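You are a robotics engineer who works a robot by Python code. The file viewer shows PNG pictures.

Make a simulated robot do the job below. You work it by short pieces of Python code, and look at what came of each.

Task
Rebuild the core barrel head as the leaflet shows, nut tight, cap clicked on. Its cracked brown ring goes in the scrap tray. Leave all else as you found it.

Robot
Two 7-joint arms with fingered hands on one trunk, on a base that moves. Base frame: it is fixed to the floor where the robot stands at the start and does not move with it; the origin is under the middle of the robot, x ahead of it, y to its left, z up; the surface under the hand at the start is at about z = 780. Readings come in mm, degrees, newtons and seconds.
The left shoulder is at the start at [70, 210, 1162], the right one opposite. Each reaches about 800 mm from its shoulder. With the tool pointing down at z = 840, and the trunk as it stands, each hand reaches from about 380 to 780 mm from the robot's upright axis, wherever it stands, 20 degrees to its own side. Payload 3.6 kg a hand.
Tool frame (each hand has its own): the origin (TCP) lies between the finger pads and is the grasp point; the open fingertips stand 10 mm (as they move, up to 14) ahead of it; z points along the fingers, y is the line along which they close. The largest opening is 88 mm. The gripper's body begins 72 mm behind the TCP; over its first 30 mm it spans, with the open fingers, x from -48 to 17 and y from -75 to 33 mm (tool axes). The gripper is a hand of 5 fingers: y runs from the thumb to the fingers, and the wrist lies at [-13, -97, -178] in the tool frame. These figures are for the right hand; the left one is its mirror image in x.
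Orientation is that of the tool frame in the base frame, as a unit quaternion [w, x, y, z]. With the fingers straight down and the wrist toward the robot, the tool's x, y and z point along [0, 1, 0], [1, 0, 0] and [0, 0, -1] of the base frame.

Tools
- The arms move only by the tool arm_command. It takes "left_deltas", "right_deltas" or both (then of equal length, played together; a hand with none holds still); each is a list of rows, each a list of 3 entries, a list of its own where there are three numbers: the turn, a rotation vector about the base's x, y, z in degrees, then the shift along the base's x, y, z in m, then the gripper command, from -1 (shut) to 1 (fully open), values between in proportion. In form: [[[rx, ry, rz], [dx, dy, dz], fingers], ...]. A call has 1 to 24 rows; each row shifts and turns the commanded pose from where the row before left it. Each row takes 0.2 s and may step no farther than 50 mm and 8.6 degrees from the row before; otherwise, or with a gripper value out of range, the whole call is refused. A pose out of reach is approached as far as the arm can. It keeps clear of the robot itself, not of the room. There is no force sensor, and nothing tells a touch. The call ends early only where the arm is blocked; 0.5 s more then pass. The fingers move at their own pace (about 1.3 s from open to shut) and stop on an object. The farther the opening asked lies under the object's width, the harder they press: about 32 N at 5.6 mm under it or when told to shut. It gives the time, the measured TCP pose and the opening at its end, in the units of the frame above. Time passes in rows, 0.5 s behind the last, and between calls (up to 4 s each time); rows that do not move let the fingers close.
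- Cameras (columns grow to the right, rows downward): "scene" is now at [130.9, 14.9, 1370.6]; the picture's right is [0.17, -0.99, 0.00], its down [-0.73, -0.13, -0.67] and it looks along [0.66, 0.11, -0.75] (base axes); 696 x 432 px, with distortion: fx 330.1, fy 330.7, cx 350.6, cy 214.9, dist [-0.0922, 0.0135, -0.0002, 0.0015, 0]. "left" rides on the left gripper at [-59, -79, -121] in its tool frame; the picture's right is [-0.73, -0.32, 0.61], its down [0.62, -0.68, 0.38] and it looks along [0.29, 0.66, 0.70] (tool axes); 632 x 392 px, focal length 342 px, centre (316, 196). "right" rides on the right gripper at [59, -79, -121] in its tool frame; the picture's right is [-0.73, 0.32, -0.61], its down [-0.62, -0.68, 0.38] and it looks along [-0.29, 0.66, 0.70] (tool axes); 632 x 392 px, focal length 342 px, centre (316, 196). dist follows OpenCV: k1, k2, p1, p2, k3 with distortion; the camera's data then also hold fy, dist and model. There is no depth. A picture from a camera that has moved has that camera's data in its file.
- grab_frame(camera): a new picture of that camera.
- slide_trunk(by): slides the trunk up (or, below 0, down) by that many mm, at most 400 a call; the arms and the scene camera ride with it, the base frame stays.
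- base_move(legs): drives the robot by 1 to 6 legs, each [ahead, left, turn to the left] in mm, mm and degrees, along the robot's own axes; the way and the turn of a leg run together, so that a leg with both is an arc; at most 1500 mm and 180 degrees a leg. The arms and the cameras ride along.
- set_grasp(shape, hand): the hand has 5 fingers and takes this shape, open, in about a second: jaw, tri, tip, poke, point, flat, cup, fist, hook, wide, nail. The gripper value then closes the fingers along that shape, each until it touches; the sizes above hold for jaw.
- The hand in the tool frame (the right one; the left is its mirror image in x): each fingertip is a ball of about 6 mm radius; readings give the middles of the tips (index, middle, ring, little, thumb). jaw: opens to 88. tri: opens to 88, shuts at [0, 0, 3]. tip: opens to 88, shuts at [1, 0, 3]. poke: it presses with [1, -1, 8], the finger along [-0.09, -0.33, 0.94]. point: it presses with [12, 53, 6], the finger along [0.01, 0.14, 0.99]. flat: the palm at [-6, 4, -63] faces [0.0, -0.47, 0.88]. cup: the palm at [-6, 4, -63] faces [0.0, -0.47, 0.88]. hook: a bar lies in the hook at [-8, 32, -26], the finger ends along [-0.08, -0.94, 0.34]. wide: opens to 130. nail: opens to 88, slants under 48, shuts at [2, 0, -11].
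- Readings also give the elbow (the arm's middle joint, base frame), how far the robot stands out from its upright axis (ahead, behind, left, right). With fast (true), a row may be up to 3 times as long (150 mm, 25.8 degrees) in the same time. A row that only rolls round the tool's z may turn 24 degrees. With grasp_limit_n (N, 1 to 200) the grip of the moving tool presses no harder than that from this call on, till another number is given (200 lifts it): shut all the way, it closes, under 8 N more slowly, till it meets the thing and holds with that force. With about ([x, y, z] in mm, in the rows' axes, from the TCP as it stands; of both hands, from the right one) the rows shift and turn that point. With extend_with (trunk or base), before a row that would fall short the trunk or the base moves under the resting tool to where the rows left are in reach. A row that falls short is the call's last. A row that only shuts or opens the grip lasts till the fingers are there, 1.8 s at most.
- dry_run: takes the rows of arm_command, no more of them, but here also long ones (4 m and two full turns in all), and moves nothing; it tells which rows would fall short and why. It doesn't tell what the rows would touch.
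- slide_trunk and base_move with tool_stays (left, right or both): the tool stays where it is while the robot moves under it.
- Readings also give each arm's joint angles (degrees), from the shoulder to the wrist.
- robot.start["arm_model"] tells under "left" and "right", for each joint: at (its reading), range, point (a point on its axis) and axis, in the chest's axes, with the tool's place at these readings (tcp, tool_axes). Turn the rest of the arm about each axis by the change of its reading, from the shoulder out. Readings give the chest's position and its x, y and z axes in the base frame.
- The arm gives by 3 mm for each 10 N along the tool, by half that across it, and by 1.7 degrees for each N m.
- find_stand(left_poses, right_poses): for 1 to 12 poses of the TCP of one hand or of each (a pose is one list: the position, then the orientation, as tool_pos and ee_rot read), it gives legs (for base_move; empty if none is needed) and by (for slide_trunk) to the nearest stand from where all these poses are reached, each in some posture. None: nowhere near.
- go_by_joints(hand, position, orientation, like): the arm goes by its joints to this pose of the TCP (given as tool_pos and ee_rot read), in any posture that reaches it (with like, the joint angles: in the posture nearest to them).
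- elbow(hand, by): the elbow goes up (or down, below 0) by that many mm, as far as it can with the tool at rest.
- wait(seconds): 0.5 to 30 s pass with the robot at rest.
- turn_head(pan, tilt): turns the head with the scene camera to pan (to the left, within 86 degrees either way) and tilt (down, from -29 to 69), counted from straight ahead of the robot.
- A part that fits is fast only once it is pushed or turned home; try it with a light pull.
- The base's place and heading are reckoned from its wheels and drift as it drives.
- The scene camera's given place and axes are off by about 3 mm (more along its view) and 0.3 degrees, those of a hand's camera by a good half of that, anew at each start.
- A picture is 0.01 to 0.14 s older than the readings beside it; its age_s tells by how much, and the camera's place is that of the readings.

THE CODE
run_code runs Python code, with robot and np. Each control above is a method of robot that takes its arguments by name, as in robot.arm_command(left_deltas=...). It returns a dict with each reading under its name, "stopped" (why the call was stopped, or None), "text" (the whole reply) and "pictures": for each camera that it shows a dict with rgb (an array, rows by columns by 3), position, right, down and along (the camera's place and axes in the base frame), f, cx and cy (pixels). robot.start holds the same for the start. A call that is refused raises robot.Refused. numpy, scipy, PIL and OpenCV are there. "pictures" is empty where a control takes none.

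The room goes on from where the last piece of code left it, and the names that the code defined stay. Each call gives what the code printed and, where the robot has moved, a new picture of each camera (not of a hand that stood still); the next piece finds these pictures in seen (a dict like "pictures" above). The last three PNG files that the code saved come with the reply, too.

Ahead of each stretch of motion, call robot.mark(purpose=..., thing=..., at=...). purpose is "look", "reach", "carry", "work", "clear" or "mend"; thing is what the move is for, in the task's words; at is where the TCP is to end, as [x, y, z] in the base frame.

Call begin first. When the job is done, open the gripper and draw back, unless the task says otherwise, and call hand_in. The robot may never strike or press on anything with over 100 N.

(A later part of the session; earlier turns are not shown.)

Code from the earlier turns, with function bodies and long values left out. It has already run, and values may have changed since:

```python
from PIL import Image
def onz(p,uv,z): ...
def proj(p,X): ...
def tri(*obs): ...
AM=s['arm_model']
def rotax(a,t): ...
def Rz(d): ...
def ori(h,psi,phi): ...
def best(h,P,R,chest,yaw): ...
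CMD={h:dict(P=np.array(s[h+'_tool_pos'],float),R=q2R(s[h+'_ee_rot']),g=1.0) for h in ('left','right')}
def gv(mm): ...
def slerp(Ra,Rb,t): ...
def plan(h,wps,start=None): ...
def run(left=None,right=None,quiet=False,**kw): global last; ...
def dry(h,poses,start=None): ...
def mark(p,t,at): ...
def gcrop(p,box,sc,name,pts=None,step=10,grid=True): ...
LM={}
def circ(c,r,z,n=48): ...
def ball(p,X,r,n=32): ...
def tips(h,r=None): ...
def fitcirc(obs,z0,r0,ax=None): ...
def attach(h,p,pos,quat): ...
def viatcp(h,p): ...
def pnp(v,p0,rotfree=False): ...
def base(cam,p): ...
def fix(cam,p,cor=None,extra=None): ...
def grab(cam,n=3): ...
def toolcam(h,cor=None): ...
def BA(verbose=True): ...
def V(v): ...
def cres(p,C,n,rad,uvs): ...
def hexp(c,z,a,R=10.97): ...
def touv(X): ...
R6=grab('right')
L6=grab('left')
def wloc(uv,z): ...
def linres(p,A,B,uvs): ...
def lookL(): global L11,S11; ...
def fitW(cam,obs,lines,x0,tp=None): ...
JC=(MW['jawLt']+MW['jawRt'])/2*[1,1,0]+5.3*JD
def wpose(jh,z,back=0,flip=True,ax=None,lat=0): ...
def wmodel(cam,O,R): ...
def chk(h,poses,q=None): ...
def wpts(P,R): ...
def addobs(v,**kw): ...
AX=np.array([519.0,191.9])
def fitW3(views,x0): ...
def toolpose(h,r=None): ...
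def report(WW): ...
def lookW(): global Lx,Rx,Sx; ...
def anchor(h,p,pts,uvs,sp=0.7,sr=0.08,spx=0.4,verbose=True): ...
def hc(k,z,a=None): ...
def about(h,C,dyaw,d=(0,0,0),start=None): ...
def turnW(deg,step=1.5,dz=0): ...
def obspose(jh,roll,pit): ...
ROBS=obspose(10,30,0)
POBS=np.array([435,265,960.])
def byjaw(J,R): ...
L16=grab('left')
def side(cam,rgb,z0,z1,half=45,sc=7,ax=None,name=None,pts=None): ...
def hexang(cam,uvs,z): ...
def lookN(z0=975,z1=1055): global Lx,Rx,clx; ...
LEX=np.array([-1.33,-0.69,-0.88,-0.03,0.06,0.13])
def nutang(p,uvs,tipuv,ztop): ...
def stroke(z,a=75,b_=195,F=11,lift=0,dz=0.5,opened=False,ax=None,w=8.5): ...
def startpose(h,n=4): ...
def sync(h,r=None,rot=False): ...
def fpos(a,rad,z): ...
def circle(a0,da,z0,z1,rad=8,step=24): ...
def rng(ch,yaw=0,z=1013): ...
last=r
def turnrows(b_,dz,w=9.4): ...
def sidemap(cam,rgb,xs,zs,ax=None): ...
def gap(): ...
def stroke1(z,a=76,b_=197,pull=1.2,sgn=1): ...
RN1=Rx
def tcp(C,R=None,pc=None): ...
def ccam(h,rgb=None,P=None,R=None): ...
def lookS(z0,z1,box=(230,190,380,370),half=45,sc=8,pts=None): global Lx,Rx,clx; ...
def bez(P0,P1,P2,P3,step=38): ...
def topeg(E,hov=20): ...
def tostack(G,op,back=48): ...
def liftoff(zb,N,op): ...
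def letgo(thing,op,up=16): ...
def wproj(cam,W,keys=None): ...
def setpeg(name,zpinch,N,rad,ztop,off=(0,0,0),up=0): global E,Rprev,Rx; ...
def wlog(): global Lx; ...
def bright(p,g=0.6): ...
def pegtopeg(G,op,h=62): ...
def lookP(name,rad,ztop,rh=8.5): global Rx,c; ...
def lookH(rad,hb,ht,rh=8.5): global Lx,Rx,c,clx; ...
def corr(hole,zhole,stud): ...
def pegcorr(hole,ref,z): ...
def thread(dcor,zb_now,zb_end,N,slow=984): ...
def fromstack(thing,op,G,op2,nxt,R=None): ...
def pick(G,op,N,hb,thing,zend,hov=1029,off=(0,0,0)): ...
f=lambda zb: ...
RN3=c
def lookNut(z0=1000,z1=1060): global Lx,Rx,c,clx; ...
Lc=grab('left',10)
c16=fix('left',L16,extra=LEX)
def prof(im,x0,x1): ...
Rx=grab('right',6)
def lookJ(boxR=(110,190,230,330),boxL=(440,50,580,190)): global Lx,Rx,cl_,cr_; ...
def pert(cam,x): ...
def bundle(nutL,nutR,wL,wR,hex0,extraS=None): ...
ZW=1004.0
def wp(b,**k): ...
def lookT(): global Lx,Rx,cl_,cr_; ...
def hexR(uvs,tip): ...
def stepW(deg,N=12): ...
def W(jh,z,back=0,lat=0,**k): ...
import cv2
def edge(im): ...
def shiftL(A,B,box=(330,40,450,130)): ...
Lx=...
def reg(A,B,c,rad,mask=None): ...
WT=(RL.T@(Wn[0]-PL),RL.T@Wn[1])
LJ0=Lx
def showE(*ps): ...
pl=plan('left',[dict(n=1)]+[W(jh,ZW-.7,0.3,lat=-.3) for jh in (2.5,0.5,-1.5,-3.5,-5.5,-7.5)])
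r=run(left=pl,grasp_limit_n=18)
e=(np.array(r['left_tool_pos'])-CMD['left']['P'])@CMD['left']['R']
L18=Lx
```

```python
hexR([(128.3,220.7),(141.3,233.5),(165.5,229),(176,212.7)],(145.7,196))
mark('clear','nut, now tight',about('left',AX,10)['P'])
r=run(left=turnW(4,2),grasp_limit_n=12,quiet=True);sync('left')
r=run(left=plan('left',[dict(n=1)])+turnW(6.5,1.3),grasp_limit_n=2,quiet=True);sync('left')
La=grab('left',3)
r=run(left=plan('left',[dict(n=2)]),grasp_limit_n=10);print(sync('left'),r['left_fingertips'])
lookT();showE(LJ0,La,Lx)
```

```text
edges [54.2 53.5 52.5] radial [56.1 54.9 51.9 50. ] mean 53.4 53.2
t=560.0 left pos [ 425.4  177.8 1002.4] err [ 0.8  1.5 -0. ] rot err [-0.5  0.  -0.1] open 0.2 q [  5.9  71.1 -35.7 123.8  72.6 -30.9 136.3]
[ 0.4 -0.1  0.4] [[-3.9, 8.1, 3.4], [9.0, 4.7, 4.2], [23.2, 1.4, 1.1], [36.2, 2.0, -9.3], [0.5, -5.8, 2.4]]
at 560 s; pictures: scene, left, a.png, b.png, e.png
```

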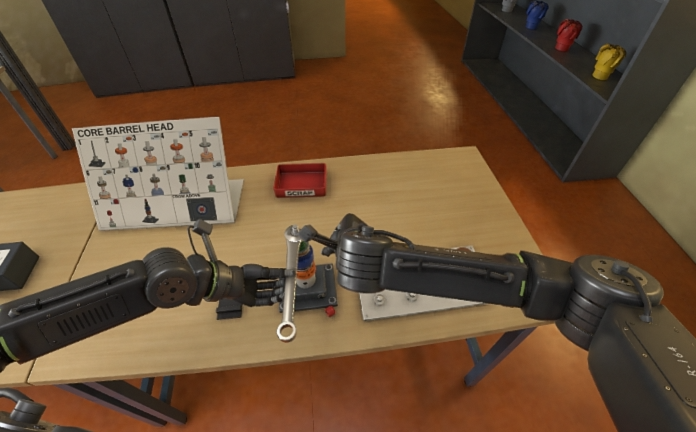

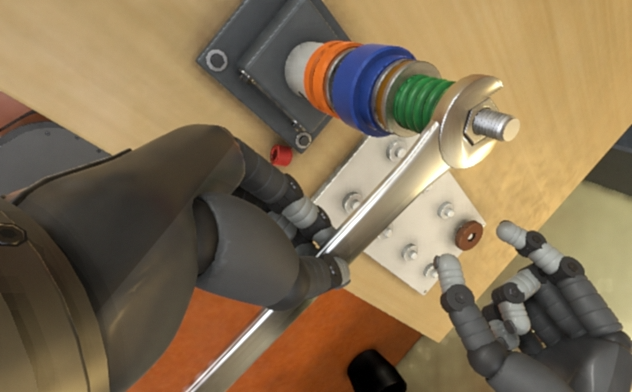

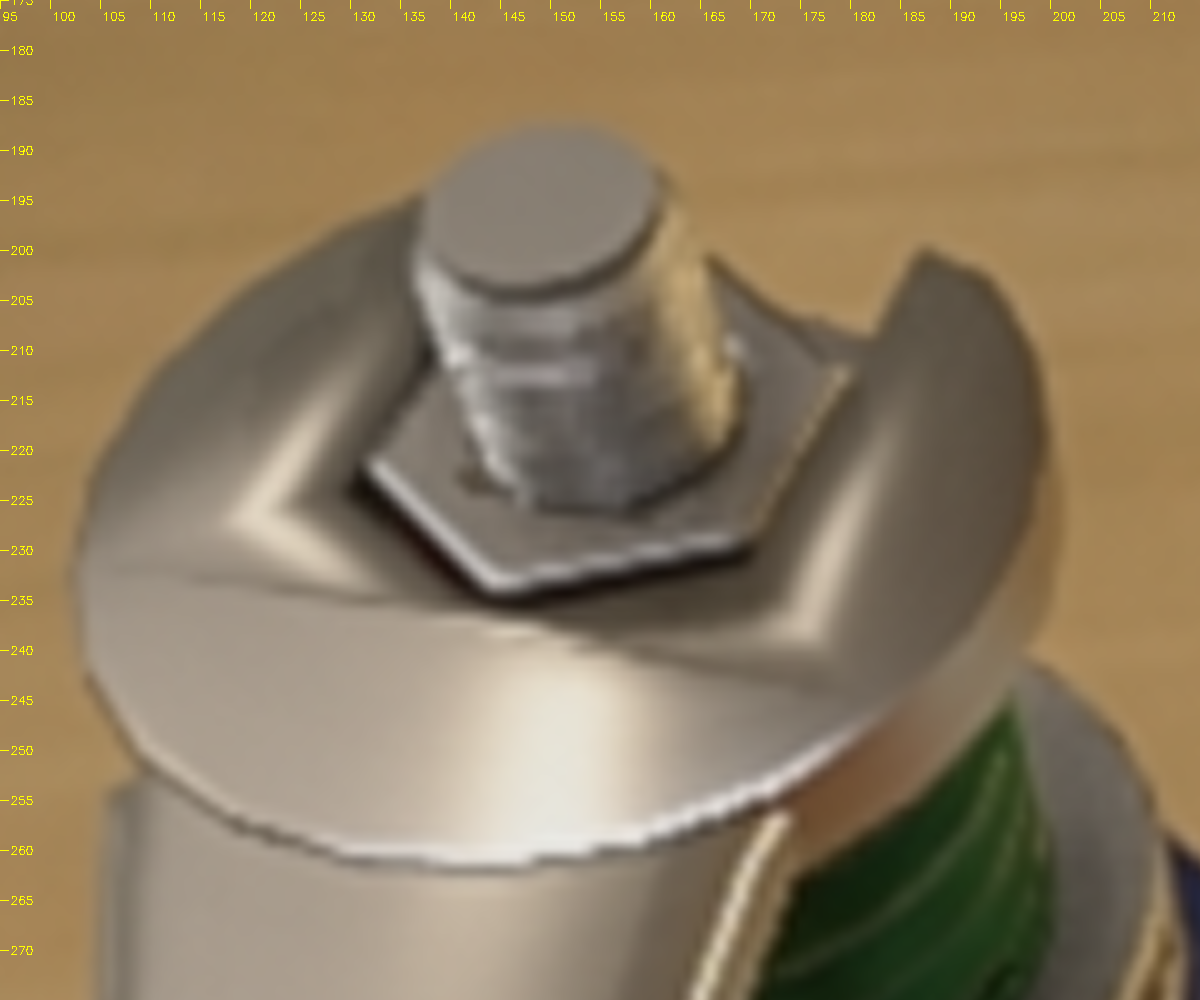

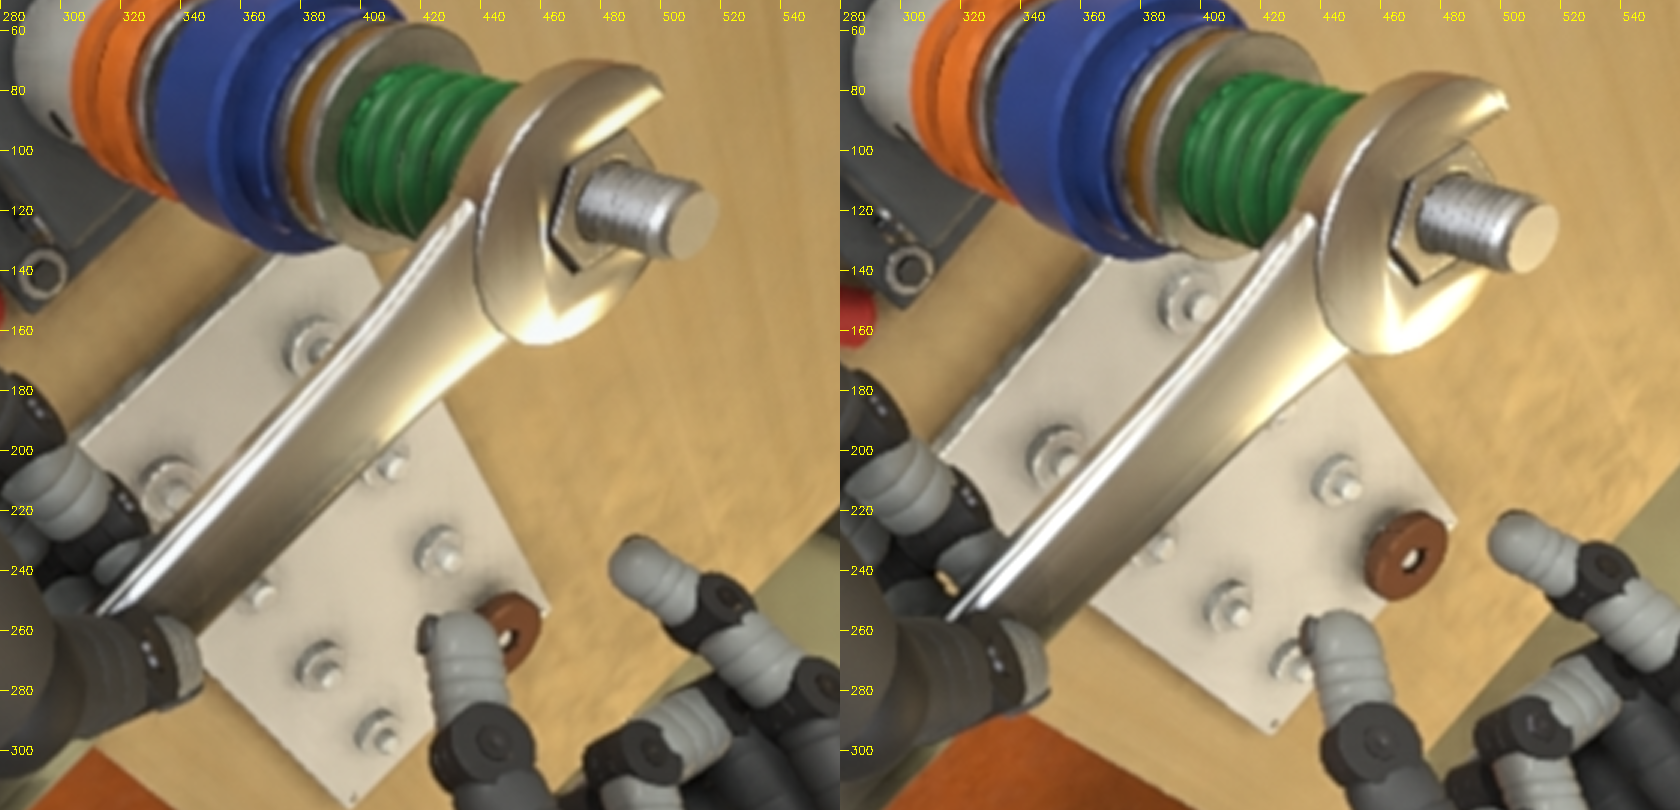

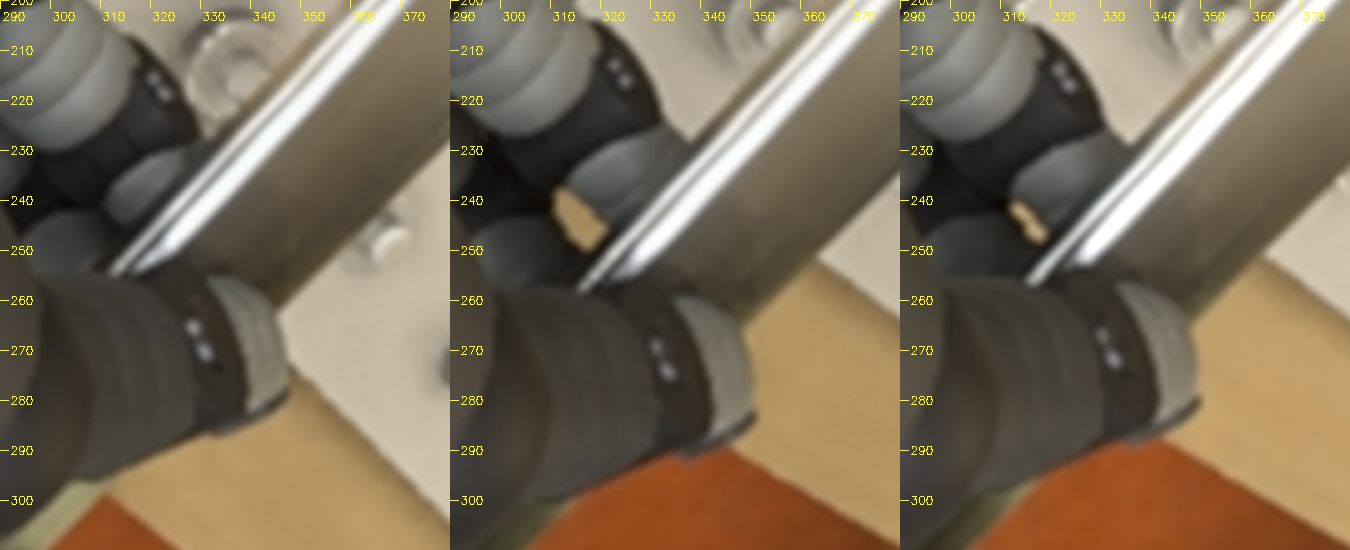

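```python
print({k:(np.array(v).round(1),np.array(touv(np.array(v))).round(1)) for k,v in LM.items()})
CAP=np.array([462.9,121.8,791.5]);ca=Rz(-45.5)@np.array([1.,0,0])
def capmodel(C,a,r=10.9,h=18):
    a=np.array(a,float)/np.linalg.norm(a);e1=np.cross(a,[0,0,1.]) if abs(a[2])<.9 else np.cross(a,[1,0,0.]);e1/=np.linalg.norm(e1);e2=np.cross(a,e1)
    t=np.linspace(0,2*np.pi,25)[:-1];ring=np.outer(np.cos(t),e1)+np.outer(np.sin(t),e2)
    return np.vstack([C-a*h/2+r*ring,C+a*h/2+(r-1.5)*ring])
ims=[]
cl_=ccam('left',Lx['rgb'])
for p in (RN1,RN3,cl_,R6,L6):
    u=proj(p,CAP[None])[0];print(u)
    s=np.linalg.norm(p['position']-CAP);hw=342*45/s
    ims.append(cv2.resize(gcrop(p,(u[0]-hw,u[1]-hw,u[0]+hw,u[1]+hw),300/hw,None,[proj(p,capmodel(CAP,ca))],step=20),(600,600)))
Image.fromarray(np.hstack(ims[:3])).save('a.png')
```

```text
{'boltFL': (array([457.2, 233.1, 792.8]), array([505.7,  87.5, 792.8])), 'boltBL': (array([546.5, 260.5, 794.4]), array([599.1,  87.2, 794.4])), 'boltFR': (array([490.8, 122.3, 792.7]), array([505. , -28.3, 792.7])), 'boltBR': (array([580.8, 149.8, 793.4]), array([599.1, -28.6, 793.4])), 'plBL': (array([612.5,  81. , 790.3]), array([ 609. , -103.8,  790.3])), 'ped1': (array([590.3,  35.4, 796. ]), array([ 574.4, -140.7,  796. ])), 'scrL': (array([457.7, 392.4, 784.8]), array([553.3, 239.5, 784.8])), 'scrR': (array([469.4, 354.1, 785.1]), array([553.1, 199.4, 785.1])), 'jawL': (array([548.7, 408.6, 802. ]), array([645., 228., 802.])), 'jawR': (array([559.5, 392. , 801.5]), array([650.4, 209. , 801.5])), 'tipL': (array([565.7, 419.9, 801.8]), array([664.5, 233.8, 801.8])), 'tipR': (array([576.7, 402.5, 802.5]), array([669.9, 213.9, 802.5])), 'n9': (array([518.6, 387.9, 802.7]), array([610.1, 217.2, 802.7])), 'ring': (array([365.8, 342.6, 805.6]), array([450.8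, 219.1, 805.6])), 'cap': (array([ 519.5,  191.4, 1026.4]), array([ 552.9,   29.2, 1026.4])), 'hole': (array([496.8, 184.6, 844.5]), array([529.2,  29.5, 844.5])), 'restBR': (array([528.5, 362.2, 782.7]), array([612. , 189.7, 782.7])), 'restBL': (array([511.8, 418. , 782.4]), array([612.6, 247.9, 782.4])), 'plFL': (array([465.4,  35.8, 790.1]), array([ 455.2, -103.4,  790.1])), 'stip': (array([ 519. ,  192. , 1022.1]), array([ 552.5,   29.9, 1022.1])), 'wjR': (array([ 478.7,  239.1, 1017.7]), array([ 528. ,   86.8, 1017.7])), 'wjL': (array([ 465.5,  225. , 1015.8]), array([ 511.2,   77.3, 1015.8])), 'wtR': (array([ 493.3,  225.6, 1018.4]), array([ 538. ,   69.6, 1018.4])), 'wtL': (array([ 480.3,  210.7, 1017. ]), array([ 521.1,   59.2, 1017. ])), 'wtLb': (array([ 481.3,  210.2, 1009.6]), array([ 521.9,   58.5, 1009.6])), 'hx198': (array([ 508.4,  188.8, 1007.7]), array([ 541.5,   30. , 1007.7])), 'hx138': (array([ 510.7,  199.3, 1007.9]), array([ 546.8,   39.3, 1007.9])), 'hb198': (array([508.7, 188.8, 998.3]), array([541.8,  29.9, 998.3]))}
[202.1 193.3]
[176.4 214.1]
[280.2 156.5]
[300.9 174.2]
[ 753.  4706.4]
at 560 s; pictures: a.png
```

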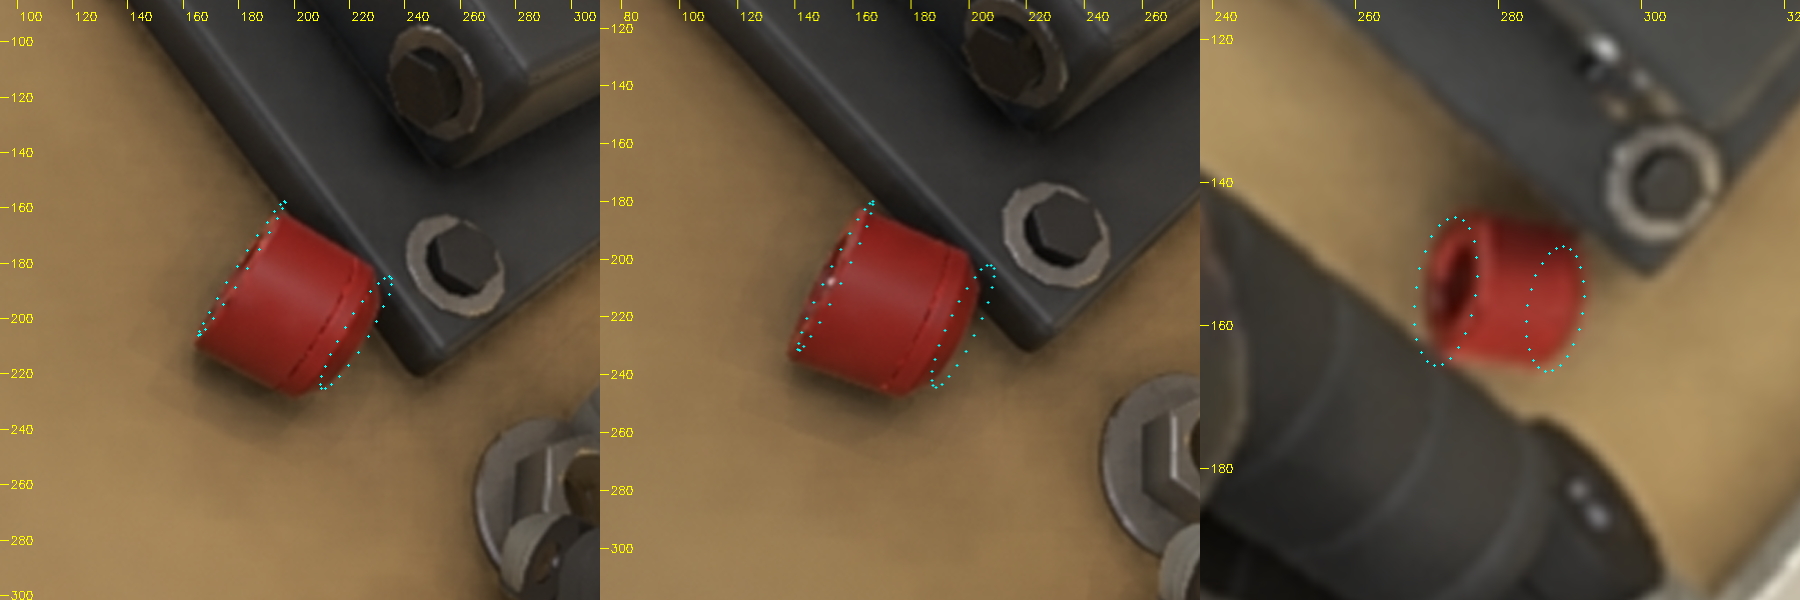

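```python
ch=np.array(last['chest position']);print(ch,AM['right']['range'],last['right_joint angles'])
q0=np.array(last['right_joint angles'])
for phi in (-45,-52,-58):
    row=[]
    for psi in range(60,271,15):
        s,q=best('right',tcp((*AX,1020),ori('right',psi,phi)),ori('right',psi,phi),ch,0);row.append((psi,int(s)))
    print(phi,row)
for phi in (25,33,40):
    for roll in (0,10,17):
        R=rotax(Rz(134.5)@[1,0,0],np.radians(-roll))@ori('right',134.5,phi)
        s,q=best('right',tcp(CAP,R),R,ch,0);print(phi,roll,R[:,1].round(2),int(s),q)
```

```text
[   3.1    2.7 1301. ] [[-66.0, 170.0], [-23.0, 147.0], [-147.0, 147.0], [2.0, 144.0], [-164.0, 164.0], [-81.0, 81.0], [-172.0, 172.0]] [64.3, 13.6, -90.2, 103.2, 16.5, -74.4, 122.9]
-45 [(60, -116), (75, -98), (90, -77), (105, -52), (120, -24), (135, 0), (150, 10), (165, 19), (180, 25), (195, 29), (210, 30), (225, 28), (240, 23), (255, 9), (270, -20)]
-52 [(60, -132), (75, -114), (90, -91), (105, -66), (120, -37), (135, -5), (150, 6), (165, 15), (180, 25), (195, 30), (210, 32), (225, 30), (240, 25), (255, 13), (270, -19)]
-58 [(60, -145), (75, -127), (90, -104), (105, -77), (120, -44), (135, -8), (150, 5), (165, 15), (180, 25), (195, 30), (210, 33), (225, 31), (240, 28), (255, 15), (270, -18)]
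25 0 [0.7 0.7 0. ] 27 [ 41.5   4.9 -77.3  54.5  74.5 -30.3  -3.6]
25 10 [0.7 0.7 0.2] 29 [  56.     6.5 -113.6   57.7   -2.1    3.6  101.7]
25 17 [0.7 0.7 0.3] 32 [ 46.6   9.8 -98.5  57.7 -12.7   5.8  94.7]
33 0 [0.7 0.7 0. ] 26 [ 44.1   3.6 -81.6  46.6 102.1 -29.8 -21.9]
33 10 [0.7 0.7 0.2] 28 [  51.8    5.7 -106.8   49.2  -11.3   16.3  109.3]
33 17 [0.7 0.7 0.3] 30 [ 44.4   7.5 -93.6  48.6 -16.6  19.2  99.3]
40 0 [0.7 0.7 0. ] 22 [ 39.6  -1.  -65.6  36.6 102.7 -40.2 -34. ]
40 10 [0.7 0.7 0.2] 25 [ 45.7   3.  -93.   38.4 -25.7  29.8 115.4]
40 17 [0.7 0.7 0.3] 26 [ 42.    3.1 -86.7  36.7 -21.2  32.7 101.8]
at 560 s; pictures: none, as the robot has not moved
```

```python
print(last['right_fingertips'],CMD['right']['g'],gv(28))
# cap silhouette corners in the two close pictures
for p,cs in ((RN1,[(196,162),(164.3,209),(228,183),(200,227)]),(RN3,[(165.5,183),(138,233.5),(198.5,199.5),(175,247.5)])):
    X=np.array([onz(p,u,791) for u in cs]);d=(X[2]+X[3]-X[0]-X[1])/2
    print(X[:,:2].ravel(),'dia',np.linalg.norm(X[0]-X[1]),np.linalg.norm(X[2]-X[3]),'len',np.linalg.norm(d),'head',np.degrees(np.arctan2(d[1],d[0])),np.degrees(np.arctan2(*(X[0]-X[1])[1::-1]))-90,'mid',X.mean(0),np.array(touv(X.mean(0))))
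print('plate corner top',touv(onz(RN3,(219,221),790.8)),'bottom',touv(onz(RN3,(221,232),780.6)),'edge',touv(onz(RN3,(150,142),790.8)),'bolt',touv(onz(RN3,(233,189),797)),'washer',touv(onz(RN3,(230,191),792.5)))
print('block bottom',touv(onz(RN3,(226,158),790.8)),'top',[np.array(touv(onz(RN3,(234,128),z))) for z in (805,810,815,820)])
PL,RL=CMD['left']['P'],CMD['left']['R'];report((PL+RL@WT[0],RL@WT[1]))
Jof=lambda P,R:P+R@(WT[0]+WT[1]@JC)
Pw,Rw_=wpose(-5.3,ZW-.5,34);J1=Jof(Pw,Rw_);JO=Jof(POBS,ROBS);dj=Rz(-6)@np.array([1.,0,0])
B=bez(J1,J1-25*dj+[0,20,0],JO+[-40,0,22],JO,step=19);n=len(B)
wl=[W(-5.3,ZW-.7,1),W(-5.3,ZW-.7,9,v=8),W(-5.3,ZW-.6,21,v=12),W(-5.3,ZW-.5,34,v=14)]+[dict(P=byjaw(j,slerp(Rw_,ROBS,(i+1)/n)),R=slerp(Rw_,ROBS,(i+1)/n)) for i,j in enumerate(B)]
pl=plan('left',wl);print(len(pl),[int(np.linalg.norm(wpts(P,R)[:,:2]-AX,axis=1).min()) for P,R,g in pl],pl[-1][0])
dry('left',pl)
```

```text
[[0.1, 22.2, 3.3], [-7.1, -3.8, -39.4], [-21.0, -6.2, -46.9], [-30.5, -6.7, -52.2], [-0.5, -22.8, 2.2]] -0.2727272727272727 -0.36363636363636365
[465.8 135.6 447.1 119.1 475.9 124.1 457.2 109.1] dia 24.92847491077505 24.012575766835926 len 14.757263727557666 head -46.6710937776879 -48.568269995255505 mid [461.5 121.9 791. ] [476.9 -20.  791. ]
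[465.1 135.6 446.9 120.1 474.7 124.6 456.5 109.8] dia 24.01414832690289 23.456685326141407 len 14.346363845693055 head -48.18921361631237 -49.55920716641446 mid [460.8 122.5 791. ] [476.4 -19.2 791. ]
plate corner top [490.5 -34.  790.8] bottom [493.3 -38.6 780.6] edge [492.4   9.4 790.8] bolt [502.8 -27.5 797. ] washer [504.1 -27.2 792.5]
block bottom [516.5 -14.1 790.8] top [array([520.2,  -7.1, 805. ]), array([515.6,  -8.1, 810. ]), array([511.1,  -9.1, 815. ]), array([506.5, -10. , 820. ])]
jaw centre [ 518.9  191.4 1003.4] heading -5.0 pitch -0.0 roll 0.0 axis ahead/left of jaw [0.1 0.5]
14 [19, 15, 13, 14, 22, 25, 30, 39, 51, 65, 78, 88, 96, 100] [435. 265. 960.]
every row is in reach
left fingertips at the last pose, as now bent (base frame): [[442.0, 263.0, 954.0], [431.0, 255.0, 956.0], [417.0, 250.0, 958.0], [401.0, 250.0, 952.0], [435.0, 265.0, 967.0]]
at 560 s; pictures: scene
```

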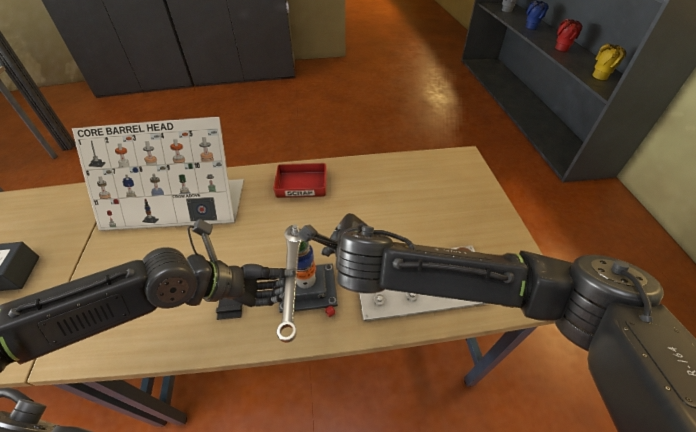

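```python
cl_=ccam('left',Lx['rgb']);cr_=ccam('right',Rx['rgb'])
T=tips('right')
a=gcrop(Lx,(410,190,632,392),4,None,[proj(cl_,T)],step=20);b=gcrop(Rx,(240,120,462,322+0),4,None,[proj(cr_,T)],step=20)
Image.fromarray(np.hstack([a,b])).save('a.png')
```

```text
at 560 s; pictures: a.png
```

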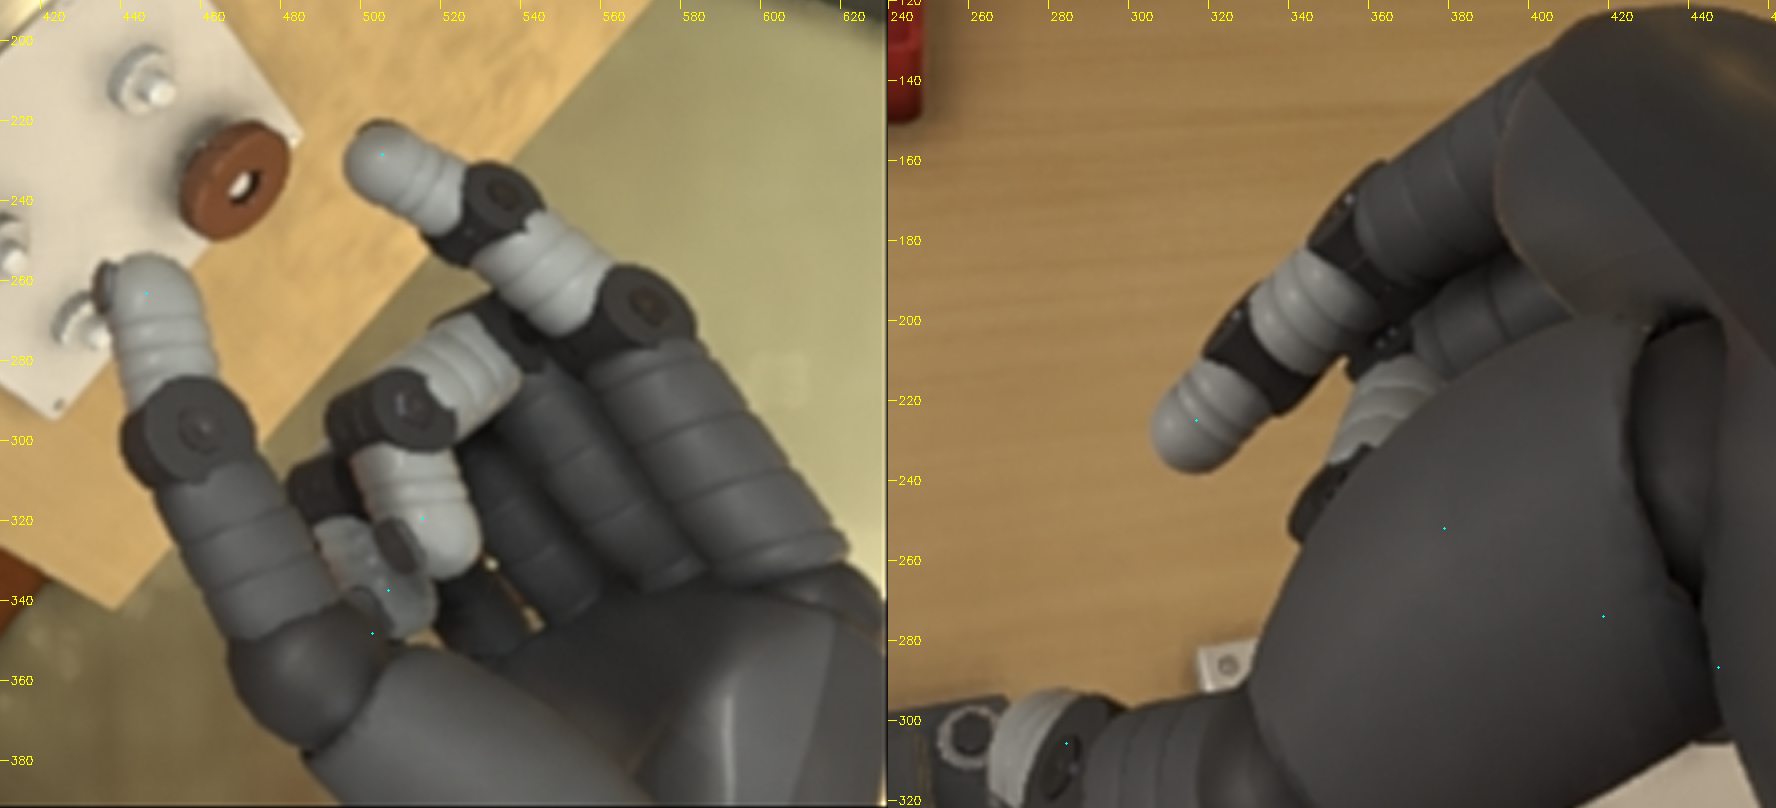

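```python
PR_,RR_=CMD['right']['P'],CMD['right']['R'];FJ={}
for nm,ul,ur in (('tip',(505,229),(317,226)),('dip',(531,244),(332,208)),('pip',(568,270),(361,180)),('mpip',(531,274),(368,210)),('mdip',(507,294),(353,243))):
    X,e=tri((cl_,ul),(cr_,ur));FJ[nm]=(X-PR_)@RR_;print(nm,FJ[nm],e)
CAP=np.array([461.1,122.2,791.3])
def caprot(psi,phi,roll): return rotax(Rz(psi)@[1,0,0],np.radians(-roll))@ori('right',psi,phi)
for phi,roll in ((33,13),(36,13),(30,13)):
    R=caprot(132,phi,roll);P=tcp(CAP+[0,0,1.3],R)
    print(phi,roll)
    for nm,v in list(FJ.items())+[('thumb',np.array([-.5,-21,2.3])),('ringknuckle',FJ['mpip']+[-14,-2,-5]),('littleknuckle',FJ['mpip']+[-26,-5,-13]),('rdip',FJ['mdip']+[-14,-2,-7]),('ldip',FJ['mdip']+[-25,-3,-15])]:
        v=v-([0,2,0] if nm in('tip','dip') else 0);print('  ',nm,np.array(touv(P+R@v)))
```

```text
tip [-0.4 23.1  3.8] [0.0, 0.0]
dip [ 3.  26.9 -9.9] [0.8, 0.8]
pip [  5.4  32.5 -30.1] [1.0, 1.0]
mpip [ -7.5  24.8 -24.5] [1.1, 1.1]
mdip [ -4.2   1.9 -26.4] [1.4, 1.4]
33 13
   tip [495.7 -10.7 796.4]
   dip [498.3 -14.6 810.3]
   pip [505.1 -21.3 829.8]
   mpip [503.9 -30.5 816.6]
   mdip [482.2 -38.6 814.7]
   thumb [458.6 -28.8 788.1]
   ringknuckle [508.9 -44.1 812.8]
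   littleknuckle [512.2 -58.5 812.3]
   rdip [487.3 -53.3 812.6]
   ldip [492.  -66.2 813. ]
36 13
   tip [495.7 -10.6 796.4]
   dip [498.6 -15.1 810. ]
   pip [505.9 -22.7 829.1]
   mpip [504.5 -31.3 815.5]
   mdip [482.9 -39.5 813.7]
   thumb [458.6 -28.8 788.1]
   ringknuckle [509.6 -44.6 811. ]
   littleknuckle [513.1 -58.9 809.7]
   rdip [488.1 -54.1 810.8]
   ldip [492.9 -66.9 810.5]
30 13
   tip [495.8 -10.7 796.4]
   dip [498.  -14.  810.5]
   pip [504.3 -19.9 830.5]
   mpip [503.2 -29.7 817.7]
   mdip [481.5 -37.6 815.7]
   thumb [458.6 -28.8 788.2]
   ringknuckle [508.1 -43.5 814.6]
   littleknuckle [511.3 -57.9 814.9]
   rdip [486.5 -52.5 814.3]
   ldip [491.  -65.3 815.5]
at 560 s; pictures: none, as the robot has not moved
```

```python
RC=caprot(132,38,13);GC=tcp(CAP+[0,0,1.3],RC);HC=GC+[0,0,20]
P0=CMD['right']['P'].copy();R0_=CMD['right']['R'].copy()
B=bez(P0,P0+[-12,-22,-60],HC+[-6,-14,80],HC,step=19);n=len(B)
pr=plan('right',[dict(P=p,R=slerp(R0_,RC,min(1,(i+1)/(n-2))),g=gv(30)) for i,p in enumerate(B)]);print(len(pr),len(pl))
print([int(np.linalg.norm((P+R@FJ['pip'])[:2]-AX)) for P,R,g in pr])
r1=dry('right',pr+plan('right',[dict(P=GC)],start=dict(P=HC,R=RC,g=gv(30))))
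if 'every row' in r1['text']:
    mark('clear','nut, now tight',pl[3][0])
    r=run(left=pl[:4],grasp_limit_n=9,quiet=True)
    mark('reach','cap',GC)
    r=run(left=pl[4:],right=pr);print(sync('left'),sync('right'),r['left_fingertips'],r['right_fingertips'])
    Rx=grab('right',4);Lx=grab('left',8);c=ccam('right',Rx['rgb']);LT=Lx
    ca=Rz(-48)@np.array([1.,0,0])
    gcrop(Rx,(200,170,380,340),6,'a.png',[proj(c,capmodel(CAP+ca*1.3,ca,10.8,17.3)),proj(c,tips('right')[[0,4]])],step=10)
    clx=fix('left',Lx,extra=LEX)
    Image.fromarray(np.hstack([side(c16,L16['rgb'],985,1030,22,18),side(clx,Lx['rgb'],985,1030,22,18)])).save('b.png')
```

```text
12 14
[95, 96, 96, 96, 94, 91, 87, 83, 79, 74, 72, 70]
every row is in reach
right fingertips at the last pose, as now bent (base frame): [[478.0, 137.0, 798.0], [475.0, 91.0, 820.0], [484.0, 79.0, 817.0], [491.0, 71.0, 814.0], [445.0, 107.0, 788.0]]
t=564.2 left pos [435.8 265.3 959.3] err [ 0.8  0.3 -0.7] rot err [-0.1 -0.1 -0. ] open 0.2 q [-18.1  51.7 -10.4  95.9 142.5 -38.1  67.8]
t=564.2 right pos [462.9 121.7 813.8] err [ 0.7  1.  -1. ] rot err [ 0.3 -0.  -0.3] open 28.9 q [  51.9    9.1 -105.3   54.4    2.5   16.9   97.7]
[-0.3  0.3 -0.1] [ 0.2 -0.4 -0.1] [[-4.6, 7.9, 4.3], [9.1, 4.7, 3.8], [22.6, -0.4, 1.5], [36.2, 2.0, -9.3], [-1.1, -7.4, 2.3]] [[-0.4, 21.0, 4.5], [-7.3, -3.3, -40.0], [-20.7, -6.0, -46.0], [-30.5, -6.7, -52.2], [0.1, -21.5, 2.8]]
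at 564 s; pictures: scene, right, left, a.png, b.png
```

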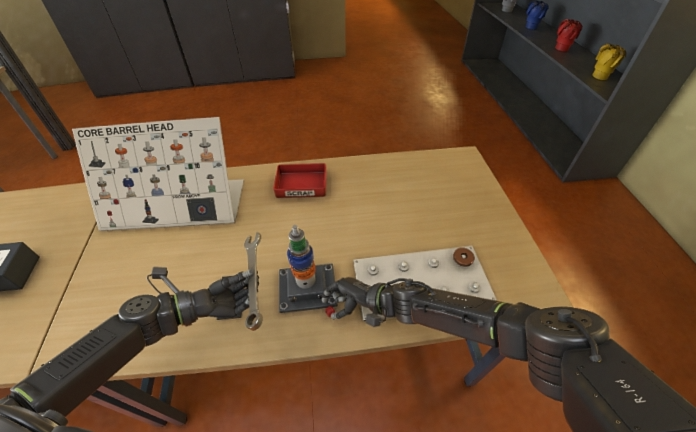

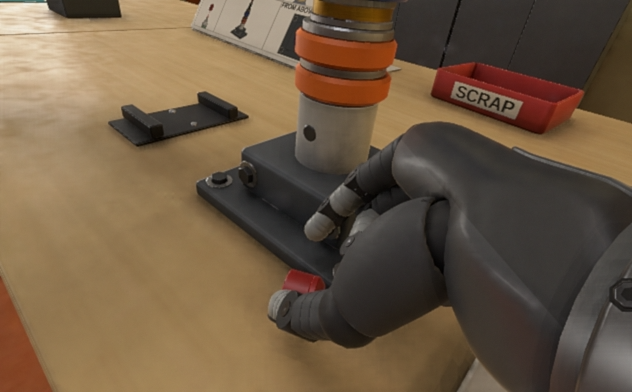

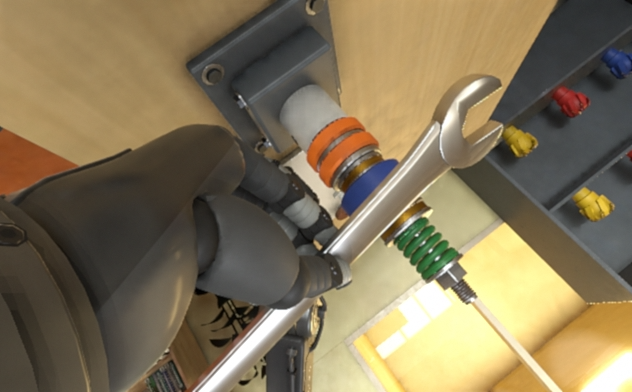

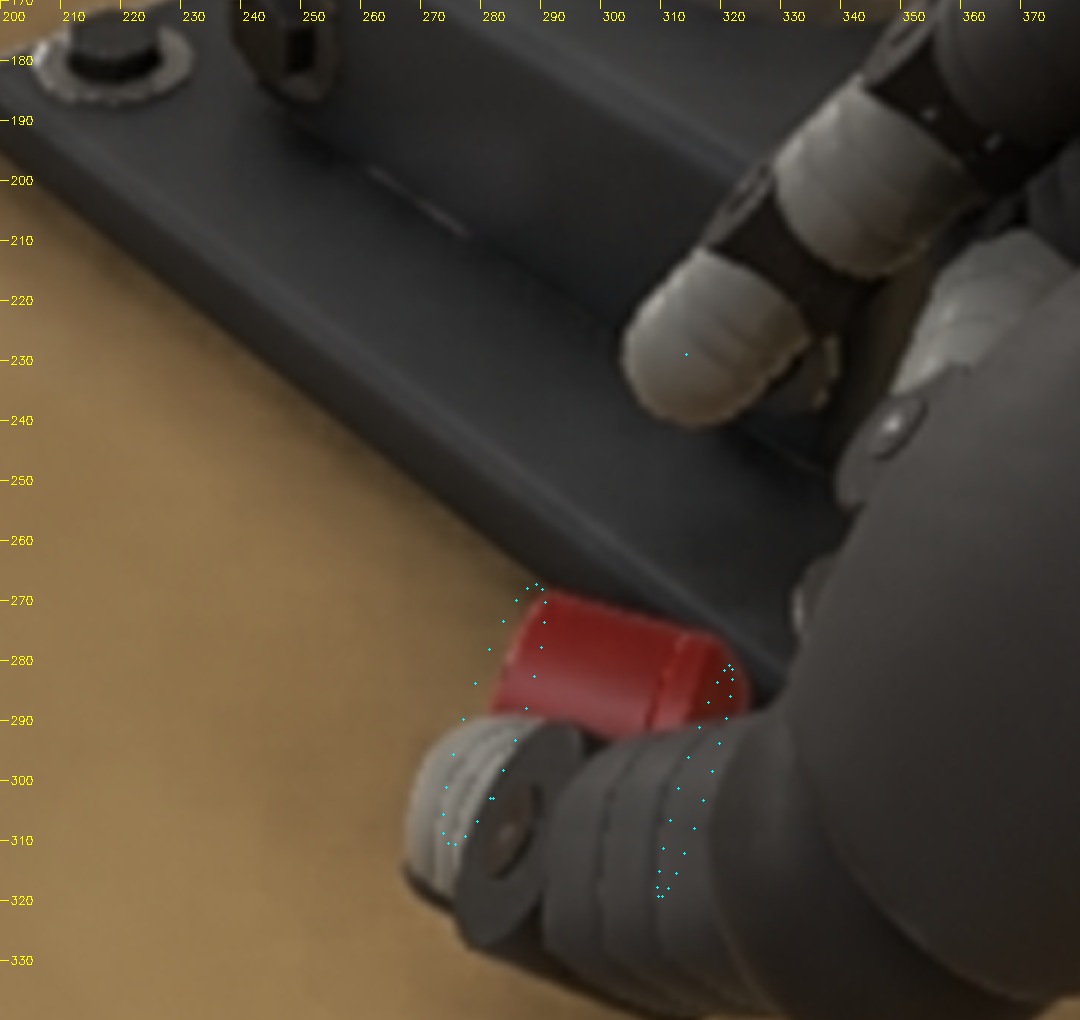

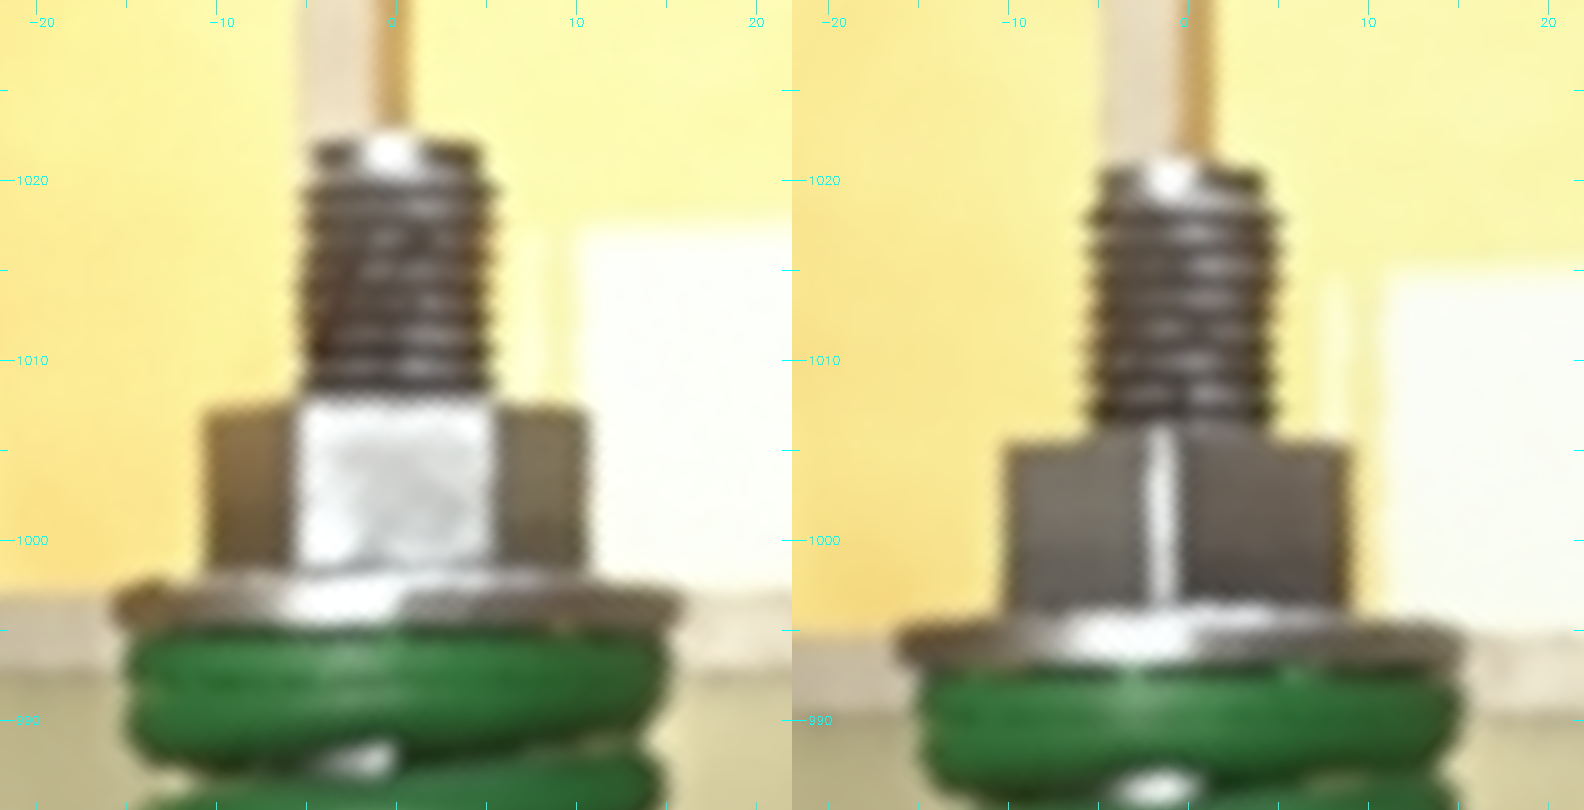

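```python
np.set_printoptions(precision=2,suppress=True)
ax_=proj(c16,np.array([[*AX,1010.],[*AX,1011.]]));dz=ax_[1]-ax_[0]
def prof2(cam,rgb,x0,x1,za,zb,ch=None):
    zs=np.arange(za,zb,.05);im=sidemap(cam,rgb,np.arange(x0,x1+.01,.1),zs).mean(1);v=im.mean(1) if ch is None else im@np.array(ch)
    lo,hi=v[:8].mean(),v[-8:].mean();t=(v-lo)/(hi-lo);return za+(1-t).sum()*.05
for nm,p in (('L16',L16),('Lc',Lc),('now',LT)):
    cam=fix('left',p,extra=LEX);rgb=p['rgb']
    # centre and tip first
    xs=np.arange(-9,9,.05);row=sidemap(cam,rgb,xs,np.arange(1010,1017,.1))[...,0].mean(0);w=np.clip(200-row,0,80);xc=(xs*w).sum()/w.sum()
    z0=1022 if nm=='L16' else 1020.6
    tp=np.mean([prof2(cam,rgb,xc+a,xc+b,z0-1.2,z0+1.6,(1,0,0)) for a,b in ((-3.6,-2.8),(2.8,3.6))])
    zn=z0-14.9
    nt=[prof2(cam,rgb,xc+a,xc+b,zn-1.8,zn+1.8,(1,0,0)) for a,b in ((-7.6,-6.6),(6.6,7.6))]
    zf=z0-27.2
    fb=[prof2(cam,rgb,xc+a,xc+b,zf-1.6,zf+1.6,(1,-1,0)) for a,b in ((-12,-8),(8,12))]
    print(nm,'xc',round(xc,2),'tip',round(tp,2),'nut top below tip',tp-np.array(nt),'spring/flange',tp-np.array(fb))
np.set_printoptions(precision=1,suppress=True)
Image.fromarray(np.hstack([side(fix('left',p,extra=LEX),p['rgb'],940,1030,28,9) for p in (L16,Lc,LT)])).save('b.png')
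```

```text
L16 xc -0.06 tip 1022.27 nut top below tip [14.73 14.74] spring/flange [27.5  27.57]
Lc xc 0.49 tip 1020.68 nut top below tip [14.59 14.48] spring/flange [27.56 27.55]
now xc -0.26 tip 1020.76 nut top below tip [15.26 15.24] spring/flange [27.9  27.87]
at 564 s; pictures: b.png
```

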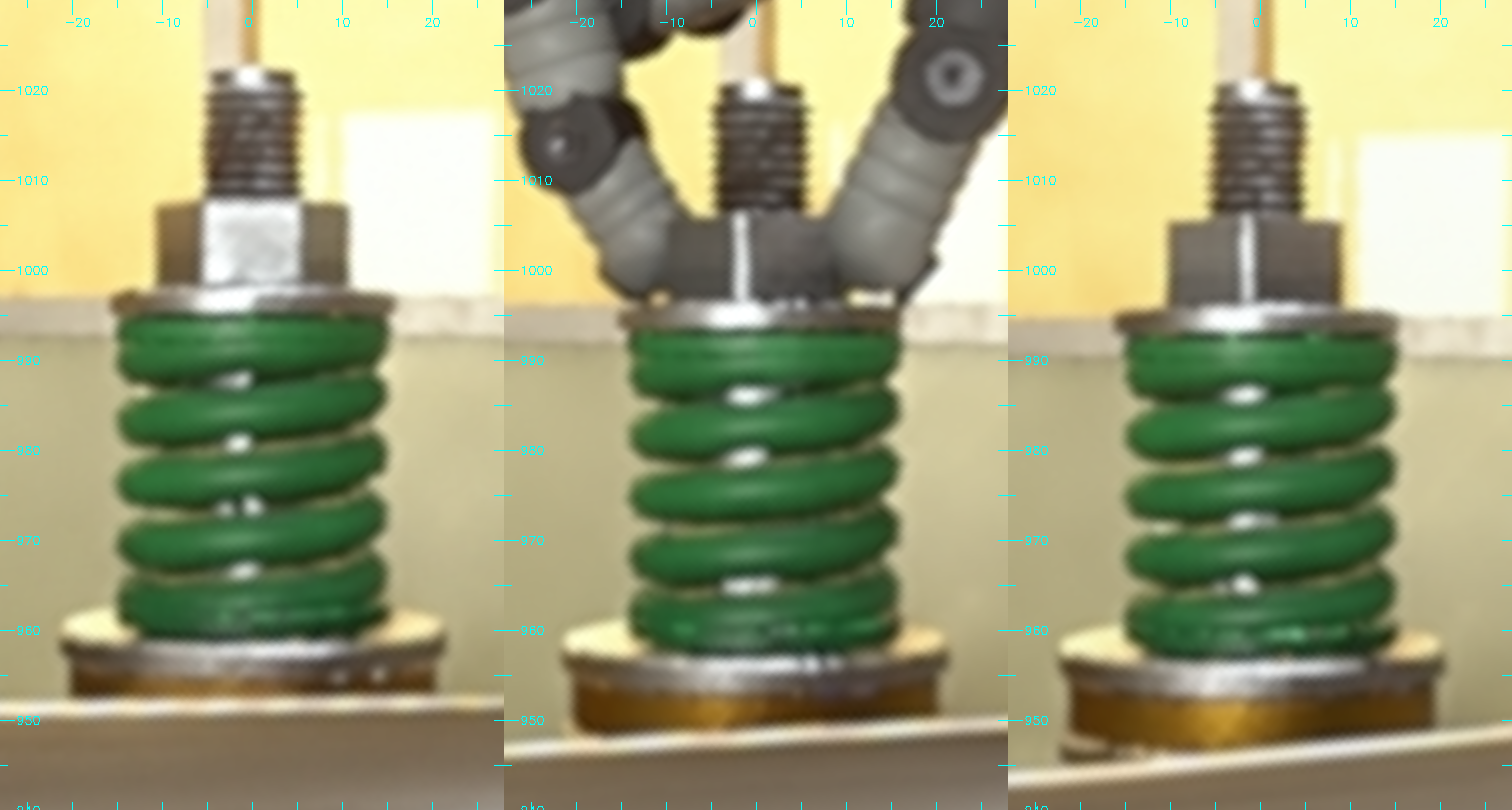

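```python
CAP=CAP+ca*1.1;GC=tcp(CAP+[0,0,1.4],RC)-Rz(42)@np.array([0.8,0,0])
mark('reach','cap',GC)
r=run(right=plan('right',[dict(P=GC+[0,0,8],v=12),dict(P=GC,v=4)]));print(sync('right'),r['right_fingertips'])
def lookC(box=(250,200,370,320),C=None,a=None):
    global Rx,c
    Rx=grab('right',5);c=ccam('right',Rx['rgb']);C=CAP+ca*1.3 if C is None else C
    gcrop(Rx,box,9,'a.png',[proj(c,capmodel(C,ca if a is None else a,10.8,17.3)),proj(c,tips('right')[[0,4]])],step=10)
lookC();print([np.array(touv(t)) for t in tips('right')[[0,4]]])
```

```text
t=565.2 right pos [462.  120.7 796.1] err [-0.3  1.4  1.2] rot err [ 0.3 -0.2 -0.2] open 29.0 q [  49.2    6.5 -104.2   47.6    2.2   20.6   95.9]
[ 0.1 -0.   0. ] [[-0.4, 21.0, 4.5], [-7.3, -3.3, -40.0], [-20.7, -6.0, -46.0], [-30.5, -6.7, -52.2], [0.1, -21.5, 2.8]]
[array([495.4, -10.2, 797.3]), array([457.7, -28.2, 789. ])]
at 565 s; pictures: scene, right, a.png
```

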